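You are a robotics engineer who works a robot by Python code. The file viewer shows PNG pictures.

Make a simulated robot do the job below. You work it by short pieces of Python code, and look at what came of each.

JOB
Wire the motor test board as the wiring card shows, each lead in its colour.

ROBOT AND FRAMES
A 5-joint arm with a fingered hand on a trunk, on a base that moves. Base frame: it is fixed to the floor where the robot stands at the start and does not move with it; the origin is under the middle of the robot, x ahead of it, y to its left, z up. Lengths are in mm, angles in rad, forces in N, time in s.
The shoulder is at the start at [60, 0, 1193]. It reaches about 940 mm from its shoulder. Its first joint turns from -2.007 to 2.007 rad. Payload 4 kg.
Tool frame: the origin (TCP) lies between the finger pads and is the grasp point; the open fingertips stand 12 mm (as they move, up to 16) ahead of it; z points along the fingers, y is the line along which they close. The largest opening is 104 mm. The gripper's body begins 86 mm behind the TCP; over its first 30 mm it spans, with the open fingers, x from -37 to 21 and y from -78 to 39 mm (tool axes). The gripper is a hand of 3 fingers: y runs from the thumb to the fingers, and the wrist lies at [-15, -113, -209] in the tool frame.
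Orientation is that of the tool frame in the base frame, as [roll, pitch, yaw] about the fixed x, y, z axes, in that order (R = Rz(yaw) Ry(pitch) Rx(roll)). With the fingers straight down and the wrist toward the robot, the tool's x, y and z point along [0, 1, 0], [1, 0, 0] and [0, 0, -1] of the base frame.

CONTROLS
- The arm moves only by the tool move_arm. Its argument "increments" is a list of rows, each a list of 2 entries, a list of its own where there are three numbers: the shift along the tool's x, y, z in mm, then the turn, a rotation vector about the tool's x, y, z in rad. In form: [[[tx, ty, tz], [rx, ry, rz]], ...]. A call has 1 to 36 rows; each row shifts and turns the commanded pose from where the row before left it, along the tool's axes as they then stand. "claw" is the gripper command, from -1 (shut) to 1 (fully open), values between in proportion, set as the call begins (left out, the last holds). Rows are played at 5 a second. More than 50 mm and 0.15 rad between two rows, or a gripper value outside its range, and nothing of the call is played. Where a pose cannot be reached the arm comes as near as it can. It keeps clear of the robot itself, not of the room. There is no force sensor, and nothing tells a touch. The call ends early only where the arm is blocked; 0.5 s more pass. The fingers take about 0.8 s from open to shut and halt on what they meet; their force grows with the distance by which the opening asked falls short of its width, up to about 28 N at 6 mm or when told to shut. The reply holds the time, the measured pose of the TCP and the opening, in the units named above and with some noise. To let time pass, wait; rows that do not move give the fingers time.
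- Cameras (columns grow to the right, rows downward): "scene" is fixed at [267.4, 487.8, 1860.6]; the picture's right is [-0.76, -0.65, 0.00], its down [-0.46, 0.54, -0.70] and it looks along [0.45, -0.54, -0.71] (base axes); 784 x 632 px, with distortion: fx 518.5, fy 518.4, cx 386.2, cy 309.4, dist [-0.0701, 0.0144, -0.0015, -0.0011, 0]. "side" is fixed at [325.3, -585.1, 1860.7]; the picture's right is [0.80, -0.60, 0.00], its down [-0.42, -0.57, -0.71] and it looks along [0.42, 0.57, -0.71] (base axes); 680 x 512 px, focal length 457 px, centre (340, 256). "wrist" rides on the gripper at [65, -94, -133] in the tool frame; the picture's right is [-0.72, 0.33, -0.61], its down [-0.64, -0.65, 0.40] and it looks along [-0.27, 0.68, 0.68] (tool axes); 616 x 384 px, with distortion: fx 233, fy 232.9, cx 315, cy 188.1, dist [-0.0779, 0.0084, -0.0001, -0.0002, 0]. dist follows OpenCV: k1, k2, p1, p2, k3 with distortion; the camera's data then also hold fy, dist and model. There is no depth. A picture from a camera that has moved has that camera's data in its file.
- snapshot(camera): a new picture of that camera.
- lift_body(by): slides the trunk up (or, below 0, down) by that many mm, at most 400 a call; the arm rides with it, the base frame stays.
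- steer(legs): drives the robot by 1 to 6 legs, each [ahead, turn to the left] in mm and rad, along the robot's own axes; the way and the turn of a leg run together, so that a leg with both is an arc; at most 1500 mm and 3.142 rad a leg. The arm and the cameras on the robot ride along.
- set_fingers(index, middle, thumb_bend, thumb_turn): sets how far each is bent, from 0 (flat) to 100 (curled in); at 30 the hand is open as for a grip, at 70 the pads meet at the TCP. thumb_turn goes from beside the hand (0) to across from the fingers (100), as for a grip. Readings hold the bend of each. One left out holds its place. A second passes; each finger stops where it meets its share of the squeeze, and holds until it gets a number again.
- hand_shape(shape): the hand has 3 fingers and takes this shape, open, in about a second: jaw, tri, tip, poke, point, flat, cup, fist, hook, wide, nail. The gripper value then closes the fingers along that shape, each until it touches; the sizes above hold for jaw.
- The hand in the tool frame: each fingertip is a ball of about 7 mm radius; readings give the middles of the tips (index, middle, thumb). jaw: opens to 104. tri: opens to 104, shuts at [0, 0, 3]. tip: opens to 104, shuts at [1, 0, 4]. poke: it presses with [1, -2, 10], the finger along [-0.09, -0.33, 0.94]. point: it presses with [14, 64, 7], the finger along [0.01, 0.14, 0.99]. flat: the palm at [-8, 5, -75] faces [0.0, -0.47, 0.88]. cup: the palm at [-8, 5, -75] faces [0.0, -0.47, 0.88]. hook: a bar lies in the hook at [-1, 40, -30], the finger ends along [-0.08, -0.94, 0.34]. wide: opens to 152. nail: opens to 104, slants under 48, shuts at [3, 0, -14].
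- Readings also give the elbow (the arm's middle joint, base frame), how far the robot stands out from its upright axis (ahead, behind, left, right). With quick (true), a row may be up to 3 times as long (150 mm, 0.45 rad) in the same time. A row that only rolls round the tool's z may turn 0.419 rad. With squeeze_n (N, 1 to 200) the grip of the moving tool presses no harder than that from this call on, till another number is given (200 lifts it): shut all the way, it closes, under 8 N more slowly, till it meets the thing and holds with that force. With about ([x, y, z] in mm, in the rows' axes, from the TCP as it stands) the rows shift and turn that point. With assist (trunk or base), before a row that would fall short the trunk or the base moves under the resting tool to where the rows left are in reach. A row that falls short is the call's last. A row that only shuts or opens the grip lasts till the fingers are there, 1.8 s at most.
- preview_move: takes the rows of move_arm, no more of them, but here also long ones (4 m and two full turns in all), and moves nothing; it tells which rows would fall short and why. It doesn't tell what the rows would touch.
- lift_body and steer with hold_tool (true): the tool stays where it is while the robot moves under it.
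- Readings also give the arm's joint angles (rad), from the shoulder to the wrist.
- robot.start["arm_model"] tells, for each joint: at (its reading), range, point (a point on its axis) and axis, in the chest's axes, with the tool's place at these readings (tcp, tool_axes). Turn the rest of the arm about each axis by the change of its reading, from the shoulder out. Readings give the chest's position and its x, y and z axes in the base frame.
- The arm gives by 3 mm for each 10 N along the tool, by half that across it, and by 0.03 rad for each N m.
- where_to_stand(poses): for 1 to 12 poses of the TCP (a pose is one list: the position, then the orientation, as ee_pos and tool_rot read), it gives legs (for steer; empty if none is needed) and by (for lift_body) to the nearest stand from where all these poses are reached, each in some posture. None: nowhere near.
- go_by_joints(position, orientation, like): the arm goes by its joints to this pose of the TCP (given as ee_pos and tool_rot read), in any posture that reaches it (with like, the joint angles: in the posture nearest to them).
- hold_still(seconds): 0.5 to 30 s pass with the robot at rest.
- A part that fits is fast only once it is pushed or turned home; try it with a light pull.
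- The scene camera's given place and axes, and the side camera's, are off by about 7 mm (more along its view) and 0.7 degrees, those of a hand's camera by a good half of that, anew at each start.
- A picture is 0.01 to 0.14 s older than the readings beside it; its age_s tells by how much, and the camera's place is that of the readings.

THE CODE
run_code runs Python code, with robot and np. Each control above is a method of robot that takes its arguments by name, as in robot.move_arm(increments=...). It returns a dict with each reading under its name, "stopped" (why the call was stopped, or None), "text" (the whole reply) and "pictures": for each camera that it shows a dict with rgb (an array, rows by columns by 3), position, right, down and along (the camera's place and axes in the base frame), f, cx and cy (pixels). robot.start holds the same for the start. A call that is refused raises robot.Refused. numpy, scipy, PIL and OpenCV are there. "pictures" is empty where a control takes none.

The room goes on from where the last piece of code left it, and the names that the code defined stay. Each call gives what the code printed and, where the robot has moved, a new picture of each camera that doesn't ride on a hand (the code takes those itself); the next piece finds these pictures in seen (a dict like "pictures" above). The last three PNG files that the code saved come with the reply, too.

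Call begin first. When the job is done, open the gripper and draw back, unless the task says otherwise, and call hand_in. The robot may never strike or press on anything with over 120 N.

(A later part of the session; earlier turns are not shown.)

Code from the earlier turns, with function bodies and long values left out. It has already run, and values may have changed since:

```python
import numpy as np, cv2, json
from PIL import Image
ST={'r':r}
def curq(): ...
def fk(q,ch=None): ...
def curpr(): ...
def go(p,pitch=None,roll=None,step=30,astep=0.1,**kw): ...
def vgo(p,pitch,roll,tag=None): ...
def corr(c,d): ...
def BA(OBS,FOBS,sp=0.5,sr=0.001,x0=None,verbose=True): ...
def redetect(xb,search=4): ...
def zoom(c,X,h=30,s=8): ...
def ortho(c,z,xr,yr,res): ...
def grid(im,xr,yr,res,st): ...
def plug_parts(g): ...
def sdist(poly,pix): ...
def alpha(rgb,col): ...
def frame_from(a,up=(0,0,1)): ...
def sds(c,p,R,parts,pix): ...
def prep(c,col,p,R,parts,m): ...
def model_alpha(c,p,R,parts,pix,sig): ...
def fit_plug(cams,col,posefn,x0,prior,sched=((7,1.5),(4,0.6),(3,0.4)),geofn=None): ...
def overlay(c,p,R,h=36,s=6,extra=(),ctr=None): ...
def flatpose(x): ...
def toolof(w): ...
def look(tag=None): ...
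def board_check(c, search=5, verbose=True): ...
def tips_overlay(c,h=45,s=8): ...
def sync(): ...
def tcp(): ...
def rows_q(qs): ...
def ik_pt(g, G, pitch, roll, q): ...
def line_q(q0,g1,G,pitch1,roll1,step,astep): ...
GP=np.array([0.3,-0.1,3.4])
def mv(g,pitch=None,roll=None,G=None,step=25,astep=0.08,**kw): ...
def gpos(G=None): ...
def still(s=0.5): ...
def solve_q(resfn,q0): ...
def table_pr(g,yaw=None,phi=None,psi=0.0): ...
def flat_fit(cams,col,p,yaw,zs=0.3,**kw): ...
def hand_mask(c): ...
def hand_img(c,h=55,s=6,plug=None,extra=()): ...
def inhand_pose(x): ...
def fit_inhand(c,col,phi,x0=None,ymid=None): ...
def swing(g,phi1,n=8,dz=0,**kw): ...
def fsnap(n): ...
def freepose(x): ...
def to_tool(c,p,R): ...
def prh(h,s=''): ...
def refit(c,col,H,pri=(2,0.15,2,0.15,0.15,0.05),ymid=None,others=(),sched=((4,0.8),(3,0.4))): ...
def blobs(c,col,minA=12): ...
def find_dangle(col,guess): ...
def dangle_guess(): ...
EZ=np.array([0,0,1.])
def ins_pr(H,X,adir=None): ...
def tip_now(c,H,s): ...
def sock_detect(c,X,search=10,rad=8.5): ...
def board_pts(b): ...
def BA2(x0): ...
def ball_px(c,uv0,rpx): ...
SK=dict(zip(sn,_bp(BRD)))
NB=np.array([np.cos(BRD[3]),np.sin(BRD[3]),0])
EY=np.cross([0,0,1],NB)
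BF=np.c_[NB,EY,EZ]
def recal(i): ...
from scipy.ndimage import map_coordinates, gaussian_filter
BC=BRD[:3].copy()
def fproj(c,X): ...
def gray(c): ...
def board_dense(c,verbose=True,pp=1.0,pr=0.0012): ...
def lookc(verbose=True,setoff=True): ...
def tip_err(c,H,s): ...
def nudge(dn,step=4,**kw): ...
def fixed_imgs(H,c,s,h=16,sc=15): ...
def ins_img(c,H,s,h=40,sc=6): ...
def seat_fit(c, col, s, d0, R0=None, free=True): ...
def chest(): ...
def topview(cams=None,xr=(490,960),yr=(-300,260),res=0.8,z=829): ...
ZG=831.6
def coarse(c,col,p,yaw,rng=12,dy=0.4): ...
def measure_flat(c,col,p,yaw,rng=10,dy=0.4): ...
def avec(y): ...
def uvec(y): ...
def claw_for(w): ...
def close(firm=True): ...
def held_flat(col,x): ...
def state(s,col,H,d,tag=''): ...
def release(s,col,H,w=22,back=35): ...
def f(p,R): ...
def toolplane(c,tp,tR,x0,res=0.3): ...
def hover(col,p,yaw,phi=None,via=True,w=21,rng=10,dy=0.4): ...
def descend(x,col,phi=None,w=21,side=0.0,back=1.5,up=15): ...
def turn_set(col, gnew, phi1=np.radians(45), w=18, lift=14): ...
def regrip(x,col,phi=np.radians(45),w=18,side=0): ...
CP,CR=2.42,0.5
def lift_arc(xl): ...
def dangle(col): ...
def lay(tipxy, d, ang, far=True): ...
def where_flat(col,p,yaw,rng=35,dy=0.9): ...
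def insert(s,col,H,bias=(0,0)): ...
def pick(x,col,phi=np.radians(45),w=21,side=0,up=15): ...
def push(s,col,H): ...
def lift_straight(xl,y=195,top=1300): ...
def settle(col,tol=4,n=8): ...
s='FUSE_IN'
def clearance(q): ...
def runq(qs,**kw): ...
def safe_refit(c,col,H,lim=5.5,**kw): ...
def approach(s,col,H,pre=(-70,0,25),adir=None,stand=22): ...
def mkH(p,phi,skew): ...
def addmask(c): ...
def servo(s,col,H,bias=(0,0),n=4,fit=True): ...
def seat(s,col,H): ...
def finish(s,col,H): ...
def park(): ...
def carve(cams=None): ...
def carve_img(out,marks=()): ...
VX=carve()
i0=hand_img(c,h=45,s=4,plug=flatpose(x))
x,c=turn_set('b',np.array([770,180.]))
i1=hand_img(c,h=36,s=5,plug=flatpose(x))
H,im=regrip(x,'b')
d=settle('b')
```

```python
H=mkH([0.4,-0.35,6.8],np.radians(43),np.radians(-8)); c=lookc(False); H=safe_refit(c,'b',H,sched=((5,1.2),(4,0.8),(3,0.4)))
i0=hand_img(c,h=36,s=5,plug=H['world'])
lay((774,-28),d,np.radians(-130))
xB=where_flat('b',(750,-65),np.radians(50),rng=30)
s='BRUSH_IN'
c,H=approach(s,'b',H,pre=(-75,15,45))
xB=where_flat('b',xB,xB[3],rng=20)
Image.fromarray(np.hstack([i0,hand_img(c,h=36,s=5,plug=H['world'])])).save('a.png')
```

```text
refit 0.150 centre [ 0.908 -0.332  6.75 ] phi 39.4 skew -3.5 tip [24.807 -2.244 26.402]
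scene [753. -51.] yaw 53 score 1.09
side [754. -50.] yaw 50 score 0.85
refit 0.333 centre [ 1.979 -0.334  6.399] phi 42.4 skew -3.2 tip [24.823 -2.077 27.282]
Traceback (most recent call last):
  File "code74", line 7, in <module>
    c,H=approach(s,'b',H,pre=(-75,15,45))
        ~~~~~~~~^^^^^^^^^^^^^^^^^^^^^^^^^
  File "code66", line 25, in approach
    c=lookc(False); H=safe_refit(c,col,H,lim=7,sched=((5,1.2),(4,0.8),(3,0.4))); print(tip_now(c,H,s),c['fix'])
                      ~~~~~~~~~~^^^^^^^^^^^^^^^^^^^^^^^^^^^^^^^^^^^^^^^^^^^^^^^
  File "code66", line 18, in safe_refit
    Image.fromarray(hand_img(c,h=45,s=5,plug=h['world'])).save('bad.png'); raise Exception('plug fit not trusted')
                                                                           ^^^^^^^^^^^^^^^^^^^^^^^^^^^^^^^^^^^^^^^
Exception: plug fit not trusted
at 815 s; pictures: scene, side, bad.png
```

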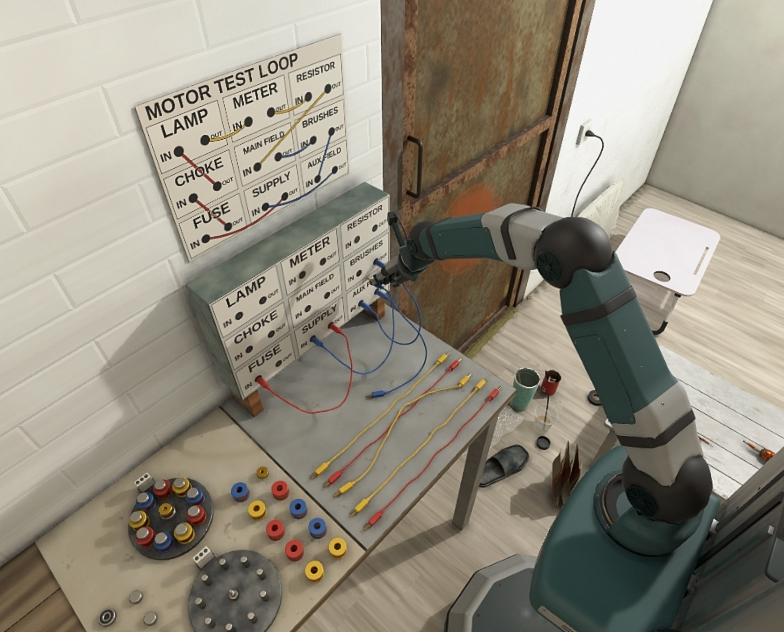

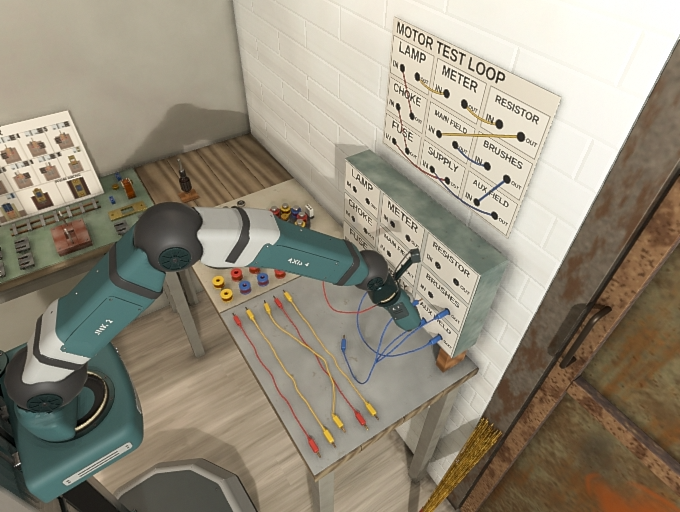

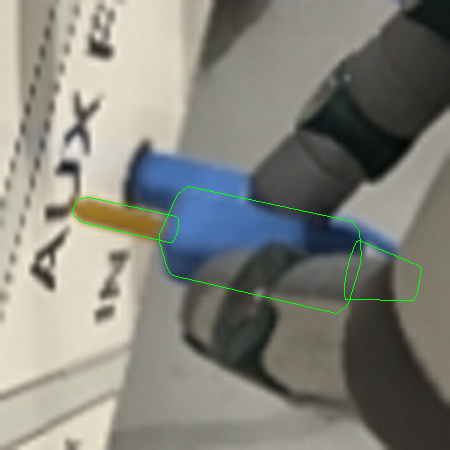

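```python
def approach(s,col,H,pre=(-70,0,25),adir=None,stand=24,dy=0,dz=0):
    pi_,ro_,ok=ins_pr(H,SK[s]-14*NB,adir)
    if not ok: raise Exception('no insertion pose')
    if pre is not None: mv(SK[s]+BF@np.array(pre,float),pi_,ro_,G=H['tip'],step=15,astep=0.06)
    mv(SK[s]-stand*NB+dy*EY+dz*EZ,pi_,ro_,G=H['tip'],step=10,astep=0.06); still(1)
    c=lookc(False); H=safe_refit(c,col,H,lim=7,sched=((5,1.2),(4,0.8),(3,0.4))); print(tip_now(c,H,s),c['fix'])
    Image.fromarray(hand_img(c,h=36,s=5,plug=H['world'])).save('f.png')
    if dy or dz: mv(SK[s]-20*NB,G=H['tip'],step=8)
    return c,H
def insert(s,col,H,bias=(0,0),fit=True):
    c,H=servo(s,col,H,bias,fit=fit); top=np.hstack([ins_img(c,H,s,35,4)]+fixed_imgs(H,c,s,14,10))
    res_,ims=seat(s,col,H); Image.fromarray(np.hstack([top]+ims)).save('a.png'); return res_,H
def push(s,col,H):
    ims=[]; cm=(BF.T@(gpos(H['tip'])-SK[s]))[0]; zo=0
    nudge([4-cm,0,0],step=1.5); still(); c,d,cm,x=state(s,col,H,3,'enter'); ims.append(zoom(c,SK[s]-12*NB,28,5)[0])
    if d<1.5: return 'blocked',ims
    nudge([4,0,-0.3],step=1.3); still(); c,d,cm,x=state(s,col,H,d+2.5,'push')
    if d<4.6:
        for zt,dn in ((1.5,1.0),(-1.5,0),(2.7,0),(-2.7,0)):
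            nudge([dn,0,zt-zo],step=1); zo=zt; still(); c,d,cm,x=state(s,col,H,d+1,'wiggle %.1f'%zt)
            if d>6.0: break
        else: ims.append(zoom(c,SK[s]-12*NB,28,5)[0]); return 'stuck',ims
    nw=0
    for k in range(10):
        hd=tip_now(c,H,s)[0][0]
        if hd-d>6: ims.append(zoom(c,SK[s]-12*NB,28,5)[0]); return 'slipping',ims
        st_=min(4.5,max(hd+7-cm,0))
        if st_>1.2:
            nudge([st_,0,-0.07*st_],step=1.3); still(); c,d,cm,x=state(s,col,H,min(d+3,16.5),'push')
        else:
            nw+=1
            if nw>2: ims.append(zoom(c,SK[s]-12*NB,28,5)[0]); return 'stuck deep',ims
            for w_ in ([0,0,-1.3],[0,1,1.3],[0,-1,1.3],[0,-1,-1.3],[0,1,0]): nudge(w_,step=0.7)
            still(); c,d,cm,x=state(s,col,H,min(d+2,16.5),'circle')
        if d>15.3: break
    ims.append(zoom(c,SK[s]-12*NB,28,5)[0]); return ('home' if d>15.3 else 'unsure'),ims
c,H=approach(s,'b',H,pre=None,dy=35)
res_,H=insert(s,'b',H)
xB=where_flat('b',xB,xB[3],rng=20)
```

```text
refit 0.142 centre [ 1.155 -0.327  7.524] phi 40.7 skew -1.8 tip [24.65  -1.294 27.724]
(array([-23.674,  34.887,  -1.662]), array([ 2.34, -2.47])) True
close fit 0.222 centre [ 1.436 -0.299  6.088] phi 41.5 skew -3.3 tip [24.607 -2.092 26.604]
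  change [-0.7  0.1  1.2] px [0.2 0.4]
servo [-7.3  0.3 -0.5] [ 0.  -0.4] True
servo [-5.1  0.9  0.2] [ 0.1 -0.4] True
servo [-3.6 -0.5 -0.1] [-0.  -0.5] True
enter hand [ 3.7 -0.8 -0.6] cmd [ 4.  -0.4  0.3] w 9.7 seat: depth 2.3 side 0.8 yaw 7.4 pitch -0.2 err 0.198
push hand [ 6.9 -0.8 -0.2] cmd [ 8.  -0.4 -0. ] w 8.3 seat: depth 4.9 side 0.3 yaw 4.8 pitch -0.0 err 0.245
push hand [11.1 -0.3 -0.6] cmd [12.5 -0.3 -0.4] w 8.2 seat: depth 9.0 side 0.4 yaw 4.1 pitch 0.1 err 0.269
push hand [13.6 -0.7 -0.6] cmd [17.  -0.3 -0.7] w 8.2 seat: depth 11.0 side 0.2 yaw 5.4 pitch 0.1 err 0.234
push hand [17.3 -0.7 -0.9] cmd [20.6 -0.3 -0.9] w 8.2 seat: depth 16.5 side -0.8 yaw 3.8 pitch 0.1 err 0.263
home
at hand [17.3 -0.7 -0.9] cmd [20.6 -0.3 -0.9] w 8.2 seat: depth 16.4 side -0.7 yaw 3.7 pitch 0.1 err 0.258
press hand [18.6 -0.7 -0.4] cmd [22.6 -0.2 -1. ] w 8.2 seat: depth 16.9 side -0.5 yaw 4.3 pitch 0.1 err 0.250
press hand [19.3 -0.6 -0.8] cmd [24.6 -0.2 -1.1] w 8.2 seat: depth 17.3 side -0.6 yaw 4.4 pitch 0.1 err 0.276
pull hand [16.6  0.3 -1.7] cmd [15.8 -0.3 -1.1] w 7.5 seat: depth 17.5 side -0.5 yaw -0.5 pitch -0.0 err 0.196
press hand [18.7 -0.3 -1.2] cmd [23.6 -0.2 -1.1] w 7.4 seat: depth 17.6 side -0.4 yaw 1.8 pitch 0.1 err 0.272
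seat: depth 16.7 side -0.1 yaw 7.9 pitch 0.1 err 0.220
seat: depth 16.7 side -0.4 yaw -0.1 pitch 0.1 err 0.080
RESULT BRUSH_IN done
scene [753. -51.] yaw 53 score 1.08
side [753. -51.] yaw 50 score 0.90
at 844 s; pictures: scene, side, f.png, a.png
```

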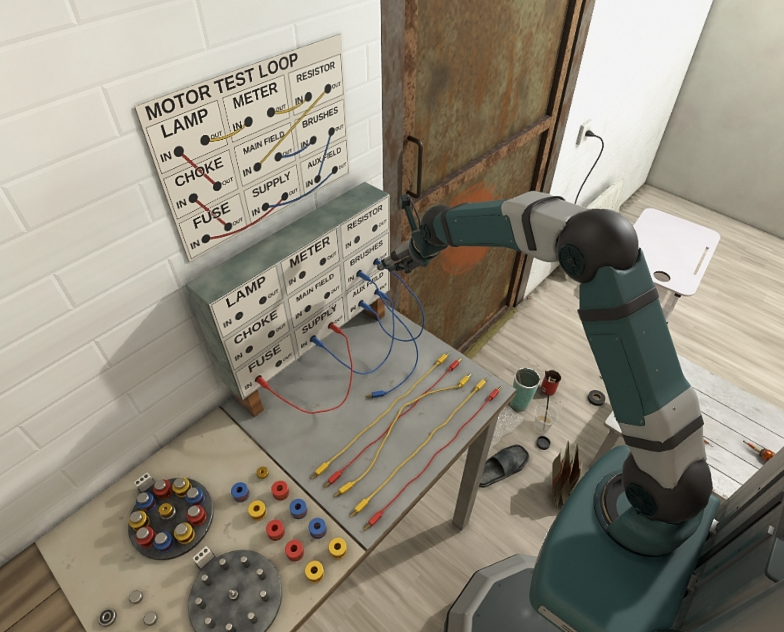

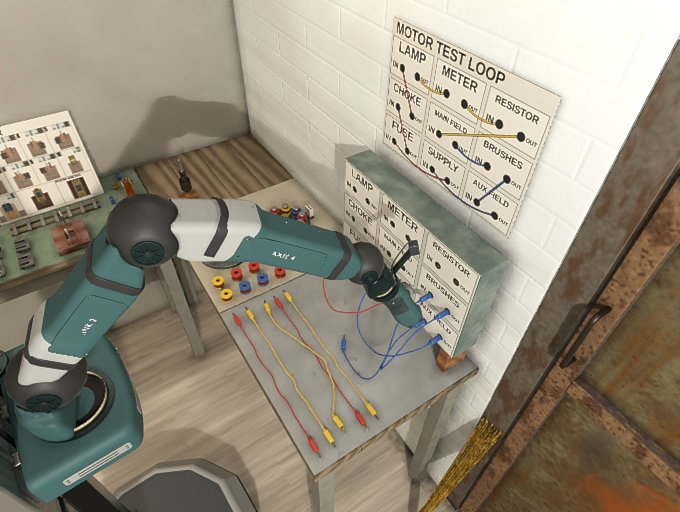

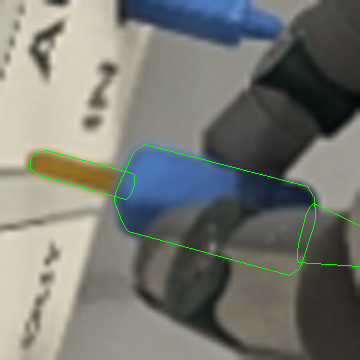

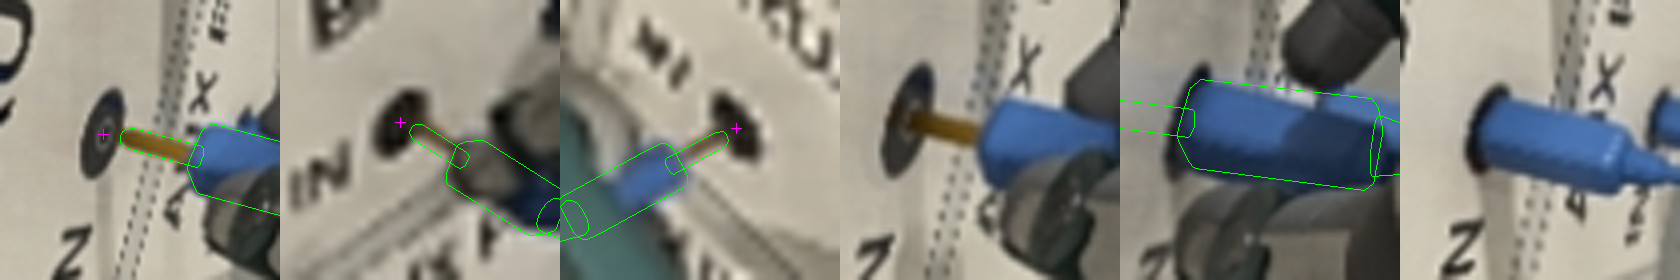

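```python
def pick(x,col,phi=np.radians(45),w=21,side=0,up=15,away=(-3,-3,28)):
    c1,h,x=descend(x,col,phi=phi,w=w,side=side,up=up); close(); c2,H=held_flat(col,np.r_[x[:3],0.5*(x[3]+np.arctan2(tcp()[1][1,1],tcp()[1][0,1])+np.pi/2)])
    mv(gpos()+away,step=6); still(); c=lookc(False); h2=refit(c,col,H,pri=(1.0,0.1,1.0,0.12,0.12,0.05)); prh(h2,'lifted %.3f'%h2['e'])
    if h2['e']<0.18 and np.linalg.norm(h2['tip']-H['tip'])<4.5: H=h2
    else: print('  (kept the flat estimate)')
    return H,np.hstack([hand_img(c1,h=36,s=5,plug=h['world']),hand_img(c,h=36,s=5,plug=h2['world'])])
def regrip(x,col,phi=np.radians(45),w=18,side=0): return pick(x,col,phi,w,side,up=0,away=(0,-3,28))
mv(gpos()+[-50,0,50]); mv((710,-60,1020),2.2,1.05)
x,c=hover('b',xB,xB[3],phi=np.radians(44),via=False); i0=hand_img(c,h=45,s=4,plug=flatpose(x))
H,im=pick(x,'b',phi=np.radians(44),away=(-10,-5,28))
Image.fromarray(np.hstack([i0,im])).save('b.png')
```

```text
flat plug [752.609 -50.542] yaw 50.2 score 1.34 err 0.095
fix True aligned phi 27.2 True hand yaw at 45: 37.8
down: G [751.1 -51.4 832.3] target [751.6 -51.7 831.6] fix True tips [-0.1 17.6  3.8] [  0.9 -18.2   2.9] moved 1.3
  plug in tool (err 0.11) centre [-0.508  0.621  6.662] phi 43.7 skew -12.6 tip [21.353 -6.146 27.574]
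closed: width 4.8 tips [1.1 8.  3.6] [  2.1 -11.6   2.7]
held, flat fit (err 0.14) centre [-0.229 -1.308  5.9  ] phi 43.7 skew -4.8 tip [22.098 -3.9   27.25 ]
lifted 0.140 centre [-0.249 -1.281  5.691] phi 44.8 skew -2.1 tip [21.716 -2.413 27.537]
at 861 s; pictures: scene, side, b.png
```

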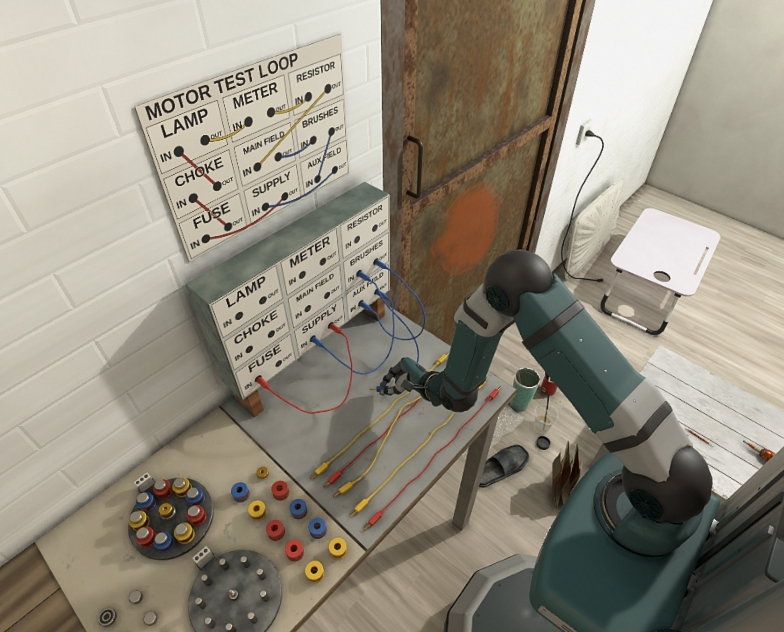

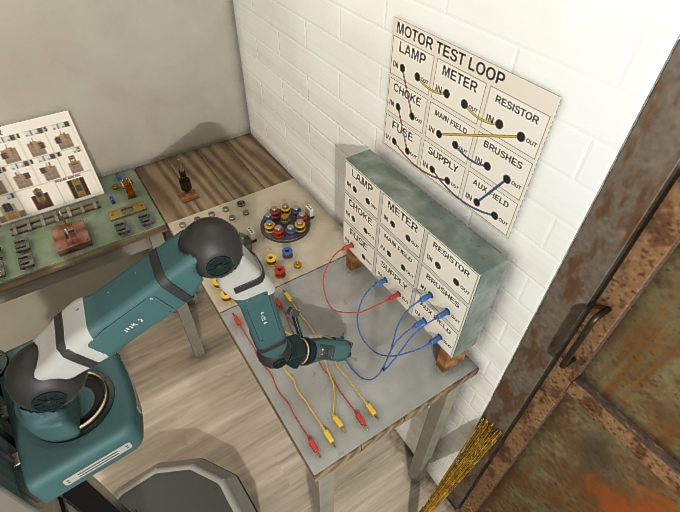

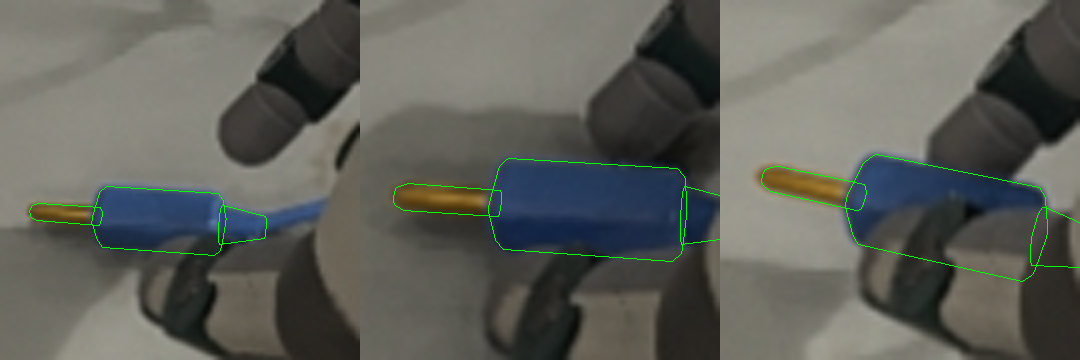

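```python
s='MAIN_OUT'
mv((725,-55,960),step=12); mv((745,-50,1060),step=14)
c,H=approach(s,'b',H,pre=(-70,-10,25),dy=-40)
res_,H=insert(s,'b',H)
```

```text
refit 0.147 centre [ 0.408 -1.238  5.217] phi 46.3 skew -3.2 tip [21.799 -2.963 27.588]
(array([-22.71 , -38.977,   0.176]), array([-1.333, -0.883])) True
close fit 0.141 centre [ 0.811 -1.21   5.268] phi 46.2 skew -1.4 tip [22.261 -1.983 27.635]
  change [ 0.3 -0.9 -0.5] px [ 0.1 -1.3]
servo [-7.5 -0.5 -0.6] [-1.2 -1.5] True
servo [-4.9  0.1  0.1] [-1.2 -1.5] True
enter hand [ 3.7 -0.6 -0.1] cmd [4.  0.2 0.3] w 6.3 seat: depth 3.4 side 0.1 yaw -0.2 pitch -0.1 err 0.154
push hand [ 7.2 -0.1 -0.6] cmd [ 8.   0.2 -0. ] w 4.2 seat: depth 6.1 side 0.1 yaw -1.4 pitch -0.1 err 0.153
push hand [10.  -0.5 -0.3] cmd [12.5  0.2 -0.4] w 4.2 seat: depth 8.6 side 0.2 yaw -0.3 pitch -0.1 err 0.149
push hand [13.  -0.9  0. ] cmd [17.   0.2 -0.7] w 4.0 seat: depth 11.1 side 0.0 yaw 0.4 pitch -0.1 err 0.101
push hand [13.7 -0.7  0.2] cmd [20.   0.2 -0.9] w 4.3 seat: depth 11.8 side 0.1 yaw 0.3 pitch -0.1 err 0.088
circle hand [16.8 -0.7  0.2] cmd [20.   0.2 -0.9] w 4.3 seat: depth 17.4 side -0.1 yaw 1.2 pitch 0.0 err 0.115
home
at hand [16.8 -0.6  0.1] cmd [20.   0.2 -0.9] w 4.3 seat: depth 17.3 side -0.1 yaw 1.1 pitch 0.0 err 0.115
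press hand [17.1 -0.7 -0.1] cmd [22.   0.2 -1. ] w 4.3 seat: depth 17.0 side -0.1 yaw 0.7 pitch 0.1 err 0.104
pull hand [15.3 -0.3 -0.7] cmd [13.6  0.2 -1. ] w 4.2 seat: depth 17.2 side -0.0 yaw 0.8 pitch 0.0 err 0.108
press hand [16.7 -0.6 -0.3] cmd [21.   0.2 -1. ] w 4.2 seat: depth 17.0 side 0.3 yaw 0.1 pitch -0.0 err 0.118
seat: depth 16.4 side -0.2 yaw -1.1 pitch 0.2 err 0.074
seat: depth 16.6 side -0.2 yaw -0.8 pitch 0.1 err 0.082
RESULT MAIN_OUT done
at 900 s; pictures: scene, side, f.png, a.png
```

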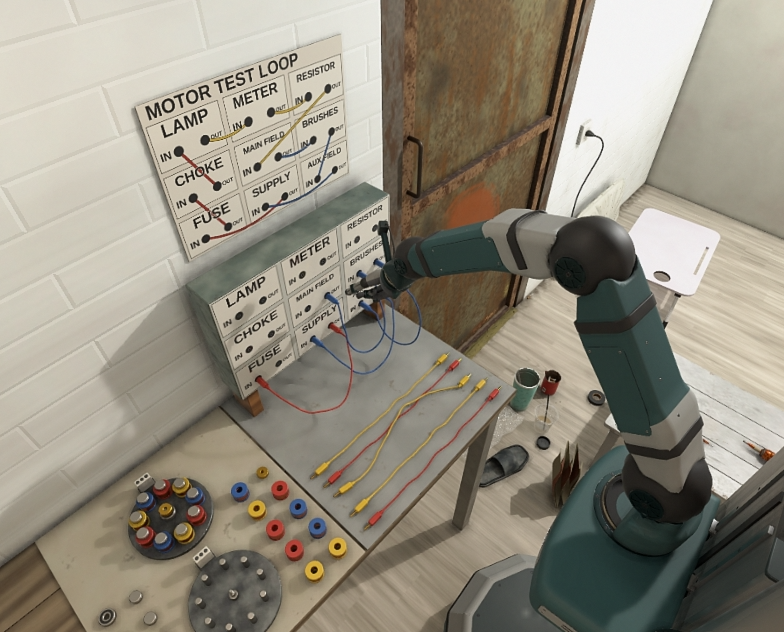

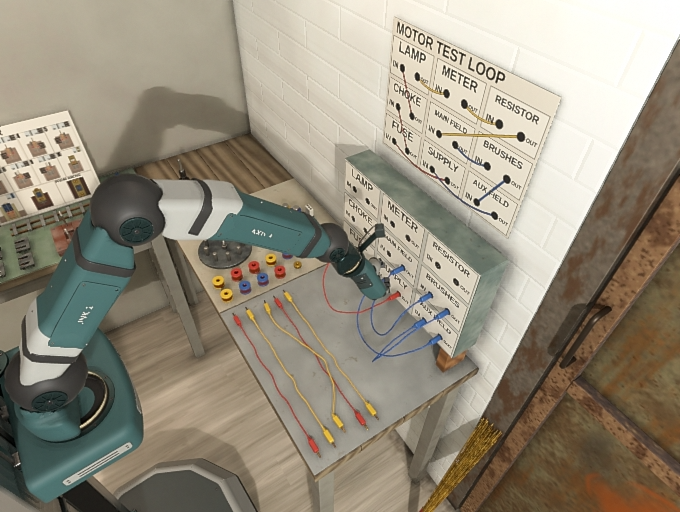

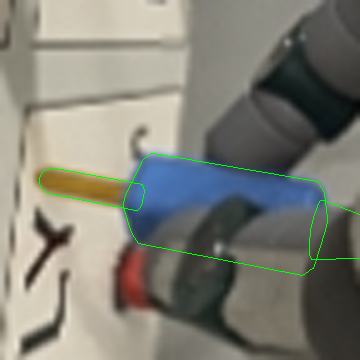

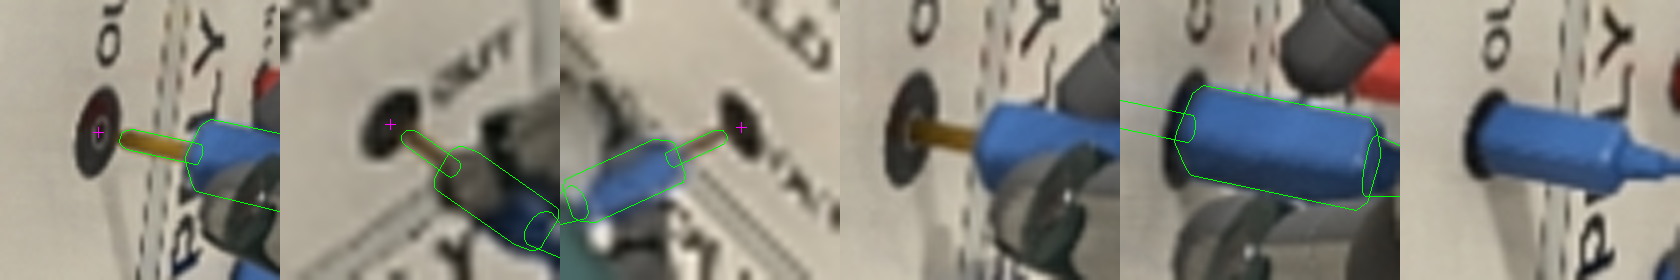

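```python
mv(gpos()+[-50,0,50]); mv((640,140,1050),2.42,0.45)
x,c=hover('r',(561,187),1.508,w=20); i0=hand_img(c,h=45,s=4,plug=flatpose(x))
c,h,x=descend(x,'r',w=20,side=0)
close()
x,c=turn_set('r',np.array([565,183.])); i1=hand_img(c,h=36,s=5,plug=flatpose(x))
H,im=regrip(x,'r')
Image.fromarray(np.hstack([i0,i1,im])).save('a.png')
for g_ in [(570,110,990),(566,-10,1120),(563,-120,1195),(566,-165,1235),(570,-165,1300)]: print(g_,ik_pt(g_,GP,CP,CR,ST['qc']))
```

```text
Traceback (most recent call last):
  File "code78", line 3, in <module>
    x,c=hover('r',(561,187),1.508,w=20); i0=hand_img(c,h=45,s=4,plug=flatpose(x))
        ~~~~~^^^^^^^^^^^^^^^^^^^^^^^^^^
  File "code47", line 6, in hover
    if via: mv(gh+[-15,0,70],pi_,ro_,claw=claw_for(w))
            ~~^^^^^^^^^^^^^^^^^^^^^^^^^^^^^^^^^^^^^^^^
  File "code17", line 39, in mv
    return runq(line_q(ST['qc'],g,GP if G is None else G,pitch,roll,step,astep),**kw)
                ~~~~~~^^^^^^^^^^^^^^^^^^^^^^^^^^^^^^^^^^^^^^^^^^^^^^^^^^^^^^^^^
  File "code17", line 29, in line_q
    if not ok: raise Exception('unreachable %s'%q1)
               ^^^^^^^^^^^^^^^^^^^^^^^^^^^^^^^^^^^^
Exception: unreachable [-0.354  0.469  2.607 -0.663  0.564]
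at 907 s; pictures: scene, side
```

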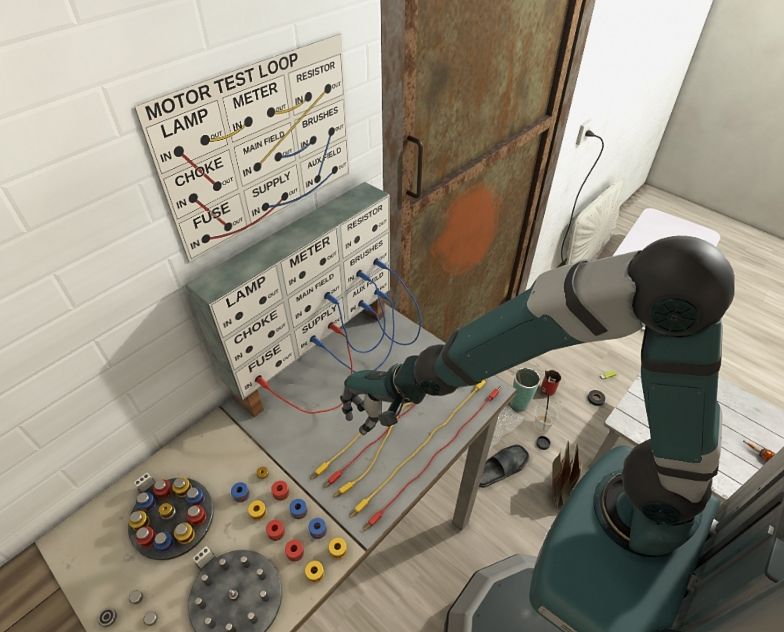

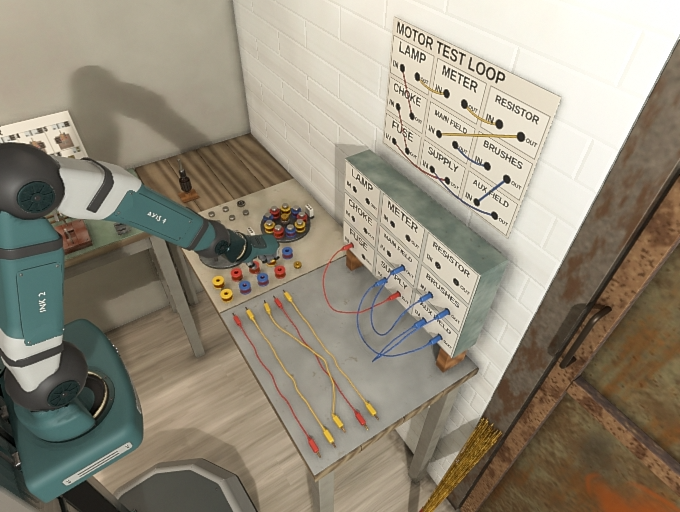

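```python
g=np.array([561,187,ZG]); pi_,ro_,ph,yw,ok=table_pr(g,yaw=1.508); print(np.degrees(ph),ok)
for gg in (g,g-22*avec(yw)+12*uvec(yw)+[0,0,32],g+[20,0,90]): print(ik_pt(gg,GP,pi_,ro_,ST['qc']))
pi_,ro_,ph,yw,ok=table_pr(g,phi=np.pi/4); print(ik_pt(g,GP,pi_,ro_,ST['qc']),ik_pt(g+[4,-5,30],GP,pi_,ro_,ST['qc']))
for pch in (2.7,2.9,3.05):
    print(pch,[ (ik_pt(g_,GP,pch,CR,ST['qc'])[0][1:4].round(2).tolist(),bool(ik_pt(g_,GP,pch,CR,ST['qc'])[1])) for g_ in [(570,150,920),(570,110,990),(566,-10,1120),(563,-120,1195),(566,-165,1235),(570,-165,1300)]])
```

```text
20.836206152584104 True
(array([-0.378,  0.875,  2.378, -0.839,  0.564]), np.True_)
(array([-0.341,  0.757,  2.487, -0.831,  0.564]), np.True_)
(array([-0.361,  0.56 ,  2.436, -0.583,  0.564]), np.True_)
(array([-0.362,  1.09 ,  2.408, -1.327,  1.029]), np.True_) (array([-0.347,  0.981,  2.469, -1.278,  1.029]), np.True_)
2.7 [([0.5, 2.34, -0.13], True), ([0.26, 2.39, 0.05], True), ([-0.1, 2.33, 0.47], True), ([-0.16, 2.16, 0.7], True), ([-0.14, 2.02, 0.82], True), ([-0.15, 1.84, 1.0], True)]
2.9 [([0.53, 2.19, 0.18], True), ([0.33, 2.23, 0.34], True), ([0.01, 2.17, 0.71], True), ([-0.03, 2.0, 0.94], True), ([-0.01, 1.85, 1.06], True), ([-0.01, 1.67, 1.24], True)]
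3.05 [([0.59, 2.06, 0.4], True), ([0.4, 2.1, 0.55], True), ([0.11, 2.06, 0.89], True), ([0.07, 1.88, 1.11], True), ([0.1, 1.73, 1.23], True), ([0.1, 1.55, 1.41], True)]
at 907 s; pictures: none, as the robot has not moved
```

```python
pi_,ro_,ph,yw,ok=table_pr(g,yaw=1.508); mv(g+[20,0,90],pi_,ro_)
x,c=hover('r',(561,187),1.508,w=20,via=False); i0=hand_img(c,h=45,s=4,plug=flatpose(x))
c,h,x=descend(x,'r',w=20,side=0)
close()
x,c=turn_set('r',np.array([566,183.])); i1=hand_img(c,h=36,s=5,plug=flatpose(x))
H,im=regrip(x,'r')
Image.fromarray(np.hstack([i0,i1,im])).save('a.png')
def lift_arc2(xl,pch=2.72):
    mv((xl+25,160,920),pch,CR,step=12); mv((xl+25,110,990),step=18); mv((xl+22,-10,1120),step=20); mv((xl+20,-120,1195),step=15); mv((xl+22,-165,1235),step=12); mv((xl+25,-165,1300),step=10); still(1)
lift_arc2(547)
mv((700,150,1300),CP,CR,step=11); mv((795,250,1295),step=9); d=settle('r')
```

```text
flat plug [561.855 186.046] yaw 86.6 score 1.38 err 0.073
fix False aligned phi 20.7 True hand yaw at 45: 67.5
down: G [559.9 183.7 832.7] target [561.3 184.8 831.6] fix False tips [ 0.4 16.7  4. ] [  0.8 -18.4   2.4] moved 1.0
  plug in tool (err 0.08) centre [1.252 0.098 7.26 ] phi 20.1 skew -0.6 tip [30.359 -0.215 17.921]
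closed: width 6.2 tips [1.5 9.  4.8] [ -0.6 -11.8   2.1]
flat plug [564.979 186.712] yaw 68.7 score 1.27 err 0.073
hand yaw 66.9
down: G [564.8 185.4 831. ] target [564.4 185.3 831.6] fix False tips [ 1.6 16.2  4. ] [  0.9 -16.1   3.8] moved 1.3
  plug in tool (err 0.10) centre [ 0.19  -0.782  5.557] phi 44.7 skew -2.0 tip [22.204 -1.885 27.355]
closed: width 8.3 tips [ 0.7 10.4  3. ] [ 2.7 -8.1  1.9]
held, flat fit (err 0.10) centre [-0.239  1.952  6.216] phi 44.8 skew -3.4 tip [21.724  0.136 28.018]
lifted 0.250 centre [-0.179  1.926  6.65 ] phi 45.4 skew -1.1 tip [21.6    1.314 28.701]
  (kept the flat estimate)
!! off course [ 0.001  0.016 -0.032  0.025 -0.001] t: 957.6
ee_pos: [798.1, 249.7, 1297.0]
tool_rot: [3.14, -0.318, 1.518]
width: 9.8
shape: tip
bend: [68.0, 100.0, 68.0, 100.0]
fingertips: [[0.0, 10.9, 3.6], [-7.9, -2.5, -58.7], [2.5, -10.9, 3.2]]
joint angles: [-0.339, 0.431, 0.0, 1.23, 0.0, 0.768, 0.499]
elbow: [343.8, 59.7, 1485.2]
joints allow 
dangling [796.7 195.1 920.8] spread 0.0 waits 1 offset [   1.7  -54.9 -374.2]
at 967 s; pictures: scene, side, a.png
```

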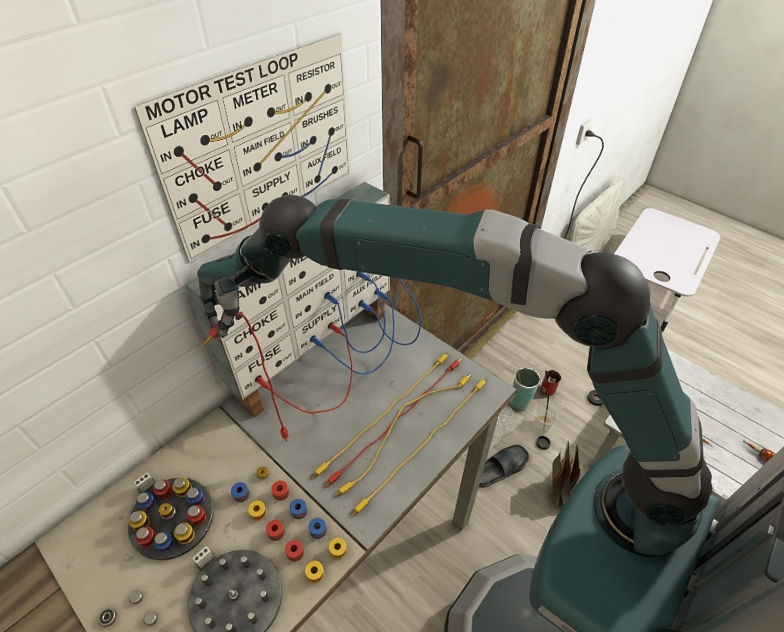

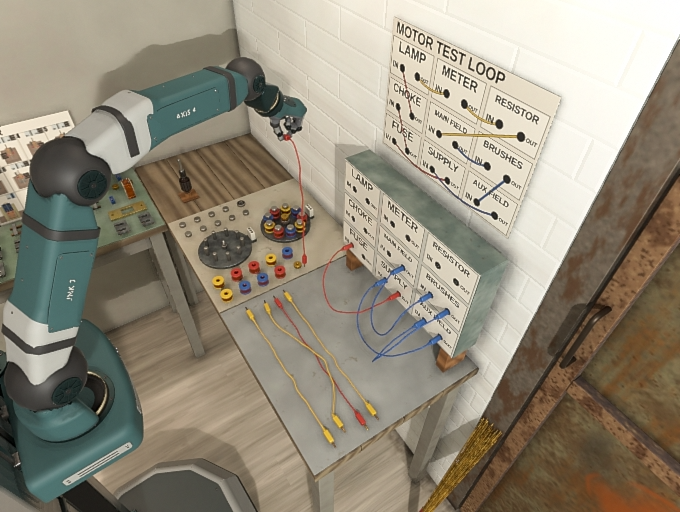

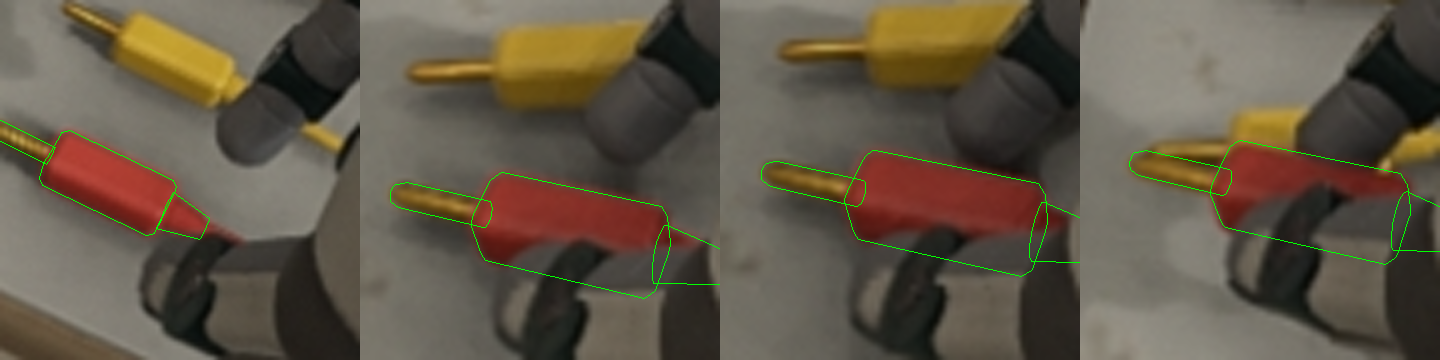

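```python
print('off',ST['off'],curq()-ST['qc']); sync(); print('off',ST['off'])
_lookc=lookc
def lookc(verbose=True,setoff=True):
    if setoff and np.abs(curq()-ST['qc']).max()>0.012: ST['qc']=curq().copy()
    return _lookc(verbose,setoff)
lay((792,193),d,np.radians(-122))
xB=where_flat('r',(770,160),np.radians(58),rng=30)
s='FUSE_OUT'
c,H=approach(s,'r',H,pre=(-75,0,50),stand=30)
xB=where_flat('r',xB,xB[3],rng=25)
```

```text
off [-0.357 -2.043  2.304] [ 0.     0.014 -0.028  0.023 -0.001]
off [ 0.142 -1.725  0.116]
scene [784. 163.] yaw 72 score 1.18
side [785. 166.] yaw 72 score 0.95
refit 0.070 centre [-0.317  1.934  9.586] phi 38.0 skew 0.6 tip [24.12   2.267 28.658]
(array([-27.607,  -1.378,  -1.794]), array([-7.353,  0.736])) True
scene [784. 164.] yaw 68 score 1.17
side [785. 165.] yaw 68 score 0.94
at 991 s; pictures: scene, side, f.png
```

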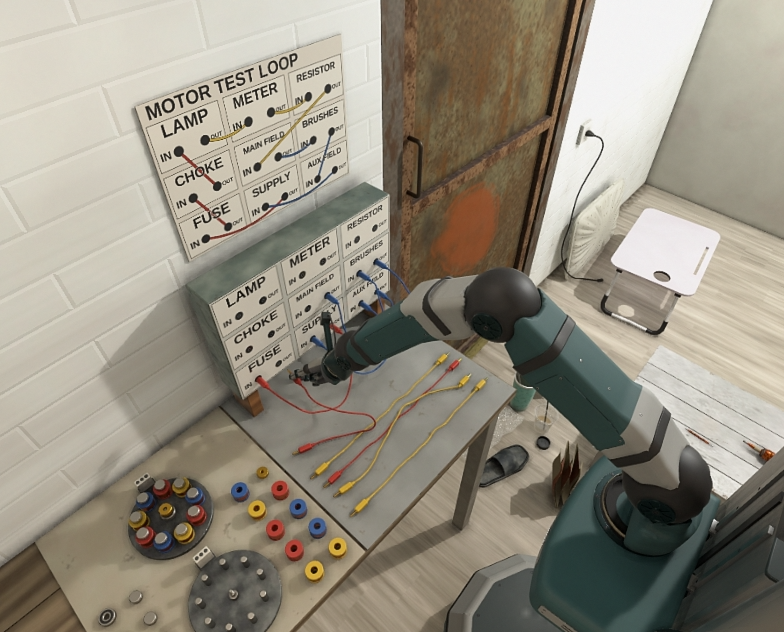

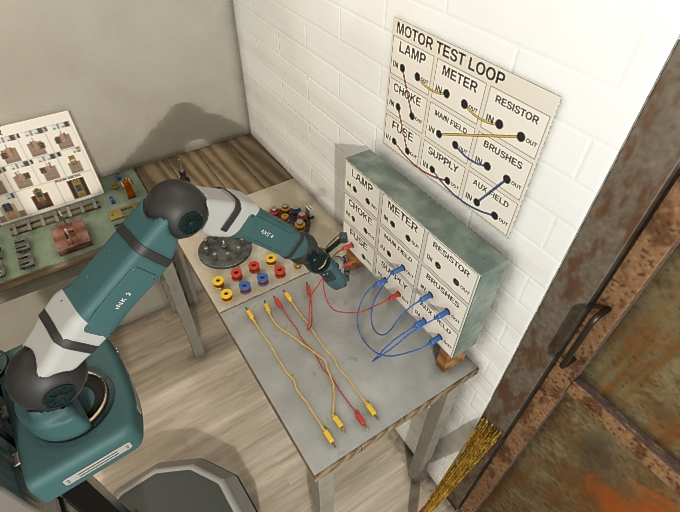

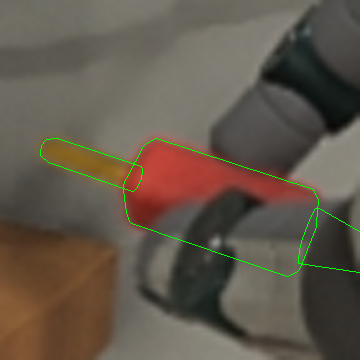

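```python
NV=np.array([-1,0,1.])/np.sqrt(2)
def ftmid(c): ft=np.array(c['r']['fingertips']); return (ft[0]+ft[2])/2
_hf=held_flat
def held_flat(col,x):
    c,h=_hf(col,x); ST['n0']=NV@(h['p']-ftmid(c)); return c,h
def anchored(c,col,H,**kw):
    h=refit(c,col,H,pri=(1.0,0.1,1.0,0.12,0.12,0.05),**kw)
    d=h['p']-c['tR'].T@(c['position']-c['tp']); d/=np.linalg.norm(d); m=ftmid(c)
    t1=(m[1]+0.47-h['p'][1])/d[1]; t2=(ST['n0']-NV@(h['p']-m))/(NV@d); t=0.5*(t1+t2); print('  anchor: by width %.1f, by height %.1f'%(t1,t2))
    if abs(t)>0.5 and h['e']<0.2:
        h2=dict(h,p=h['p']+t*d); h=refit(c,col,h2,pri=(1.0,0.05,1.0,0.12,0.12,0.05))
    return h
def safe_refit(c,col,H,lim=5.5,**kw):
    h=anchored(c,col,H,**kw); prh(h,'refit %.3f'%h['e'])
    if h['e']>0.185 or np.linalg.norm(h['tip']-H['tip'])>lim or abs(np.degrees(h['phi'])-44)>9 or abs(np.degrees(h['skew']))>13:
        Image.fromarray(hand_img(c,h=45,s=5,plug=h['world'])).save('bad.png'); raise Exception('plug fit not trusted')
    return h
ST['n0']=NV@(np.array([-0.239,1.952,6.216])-np.array([1.7,1.15,2.45])); print(ST['r']['fingertips'])
c,H=approach(s,'r',H,pre=None,stand=30)
res_,H=insert(s,'r',H)
xB=where_flat('r',xB,xB[3],rng=25)
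```

```text
[[1.3, 9.6, 2.7], [-7.9, -2.5, -58.7], [1.7, -10.8, 2.4]]
  anchor: by width -4.0, by height -3.1
refit 0.070 centre [0.495 0.109 7.022] phi 38.3 skew 1.6 tip [24.798  0.994 26.246]
(array([-30.848,  -0.975,   2.834]), array([-0.086, -1.195])) True
close fit 0.079 centre [0.679 0.15  6.033] phi 40.9 skew 3.9 tip [24.04   2.276 26.3  ]
  change [-0.5 -0.5 -1.3] px [ 1.5 -0.6]
servo [-9.  -1.1 -1.6] [ 0.4 -3.3] True
servo [-4.9  0.   0.2] [ 0.4 -3.3] True
enter hand [4.1 0.7 0.1] cmd [4.  0.  0.1] w 9.4 seat: depth 4.2 side 0.0 yaw -2.2 pitch -0.1 err 0.090
push hand [ 8.1  0.3 -0.2] cmd [ 8.  -0.  -0.2] w 8.2 seat: depth 8.0 side -0.2 yaw -1.0 pitch -0.1 err 0.099
push hand [11.3  0.3 -0.5] cmd [12.5 -0.  -0.5] w 8.1 seat: depth 10.5 side -0.2 yaw -1.7 pitch -0.1 err 0.087
push hand [12.8 -0.2 -0.9] cmd [17.  -0.1 -0.8] w 8.1 seat: depth 11.6 side -0.5 yaw -1.1 pitch -0.1 err 0.102
push hand [16.1  0.1 -0.7] cmd [19.8 -0.1 -1. ] w 8.1 seat: depth 15.7 side -0.4 yaw -1.7 pitch -0.0 err 0.113
home
at hand [16.1  0.1 -0.7] cmd [19.8 -0.1 -1. ] w 8.1 seat: depth 15.7 side -0.4 yaw -1.6 pitch -0.0 err 0.113
press hand [17.3  0.1 -1. ] cmd [21.8 -0.1 -1.1] w 8.1 seat: depth 18.2 side -0.3 yaw -1.2 pitch 0.0 err 0.162
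pull hand [15.1  1.2 -0.9] cmd [13.8 -0.  -1.1] w 8.3 seat: depth 17.3 side 0.1 yaw -1.9 pitch -0.0 err 0.166
press hand [18.1 -0.4 -1.1] cmd [20.8 -0.1 -1.1] w 8.3 seat: depth 17.8 side -0.3 yaw -0.5 pitch -0.1 err 0.150
seat: depth 16.8 side -0.2 yaw -0.5 pitch 0.1 err 0.084
seat: depth 16.7 side -0.2 yaw -0.2 pitch 0.1 err 0.082
RESULT FUSE_OUT done
scene [784. 163.] yaw 68 score 1.17
side [785. 165.] yaw 65 score 0.97
at 1017 s; pictures: scene, side, f.png, a.png
```

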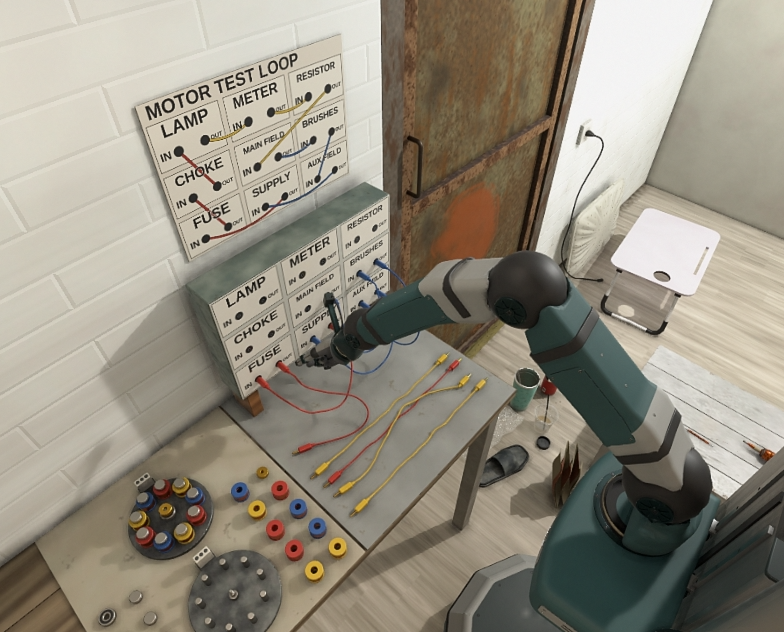

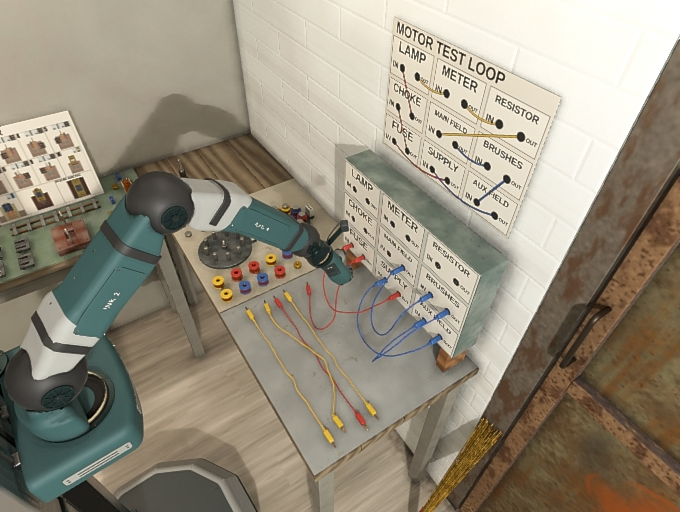

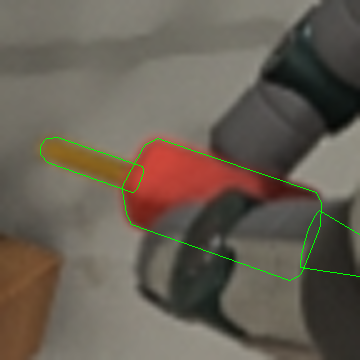

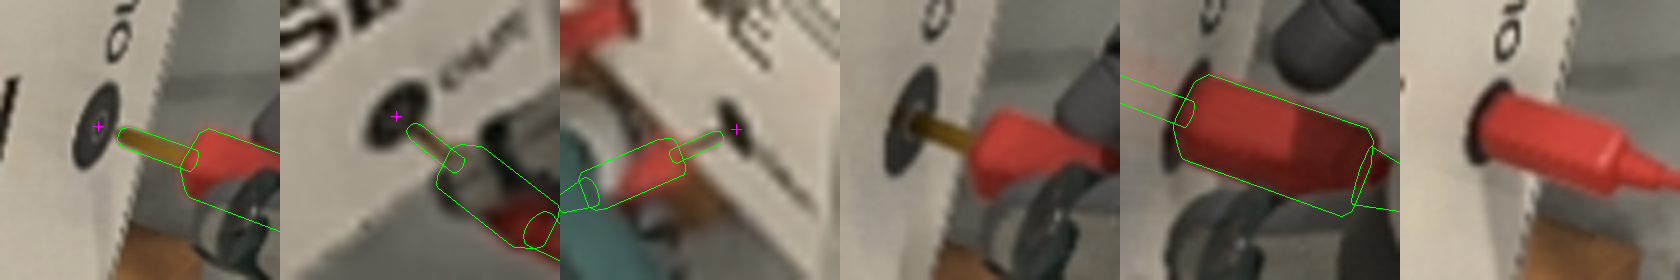

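```python
mv(gpos()+[-40,0,60]); mv((720,140,1000),2.2,1.05)
x,c=hover('r',xB,xB[3],phi=np.radians(46),via=False); i0=hand_img(c,h=45,s=4,plug=flatpose(x))
H,im=pick(x,'r',phi=np.radians(46),away=(-25,5,22))
Image.fromarray(np.hstack([i0,im])).save('b.png')
```

```text
flat plug [784.277 163.782] yaw 65.3 score 1.34 err 0.056
fix True aligned phi 33.6 True hand yaw at 45: 58.2
down: G [782.5 162.3 832.5] target [783.6 162.4 831.6] fix True tips [ 0.1 16.9  2.8] [  0.6 -17.9   2.7] moved 1.5
  plug in tool (err 0.09) centre [-0.58   0.878  6.914] phi 46.1 skew -8.4 tip [20.682 -3.671 29.01 ]
closed: width 5.4 tips [0.6 9.  4.1] [  1.2 -10.8   3.5]
held, flat fit (err 0.09) centre [-0.167 -0.684  6.383] phi 46.1 skew -3.2 tip [21.301 -2.427 28.678]
lifted 0.071 centre [-0.31  -0.686  7.274] phi 45.0 skew -4.3 tip [21.543 -3.037 29.135]
at 1034 s; pictures: scene, side, b.png
```

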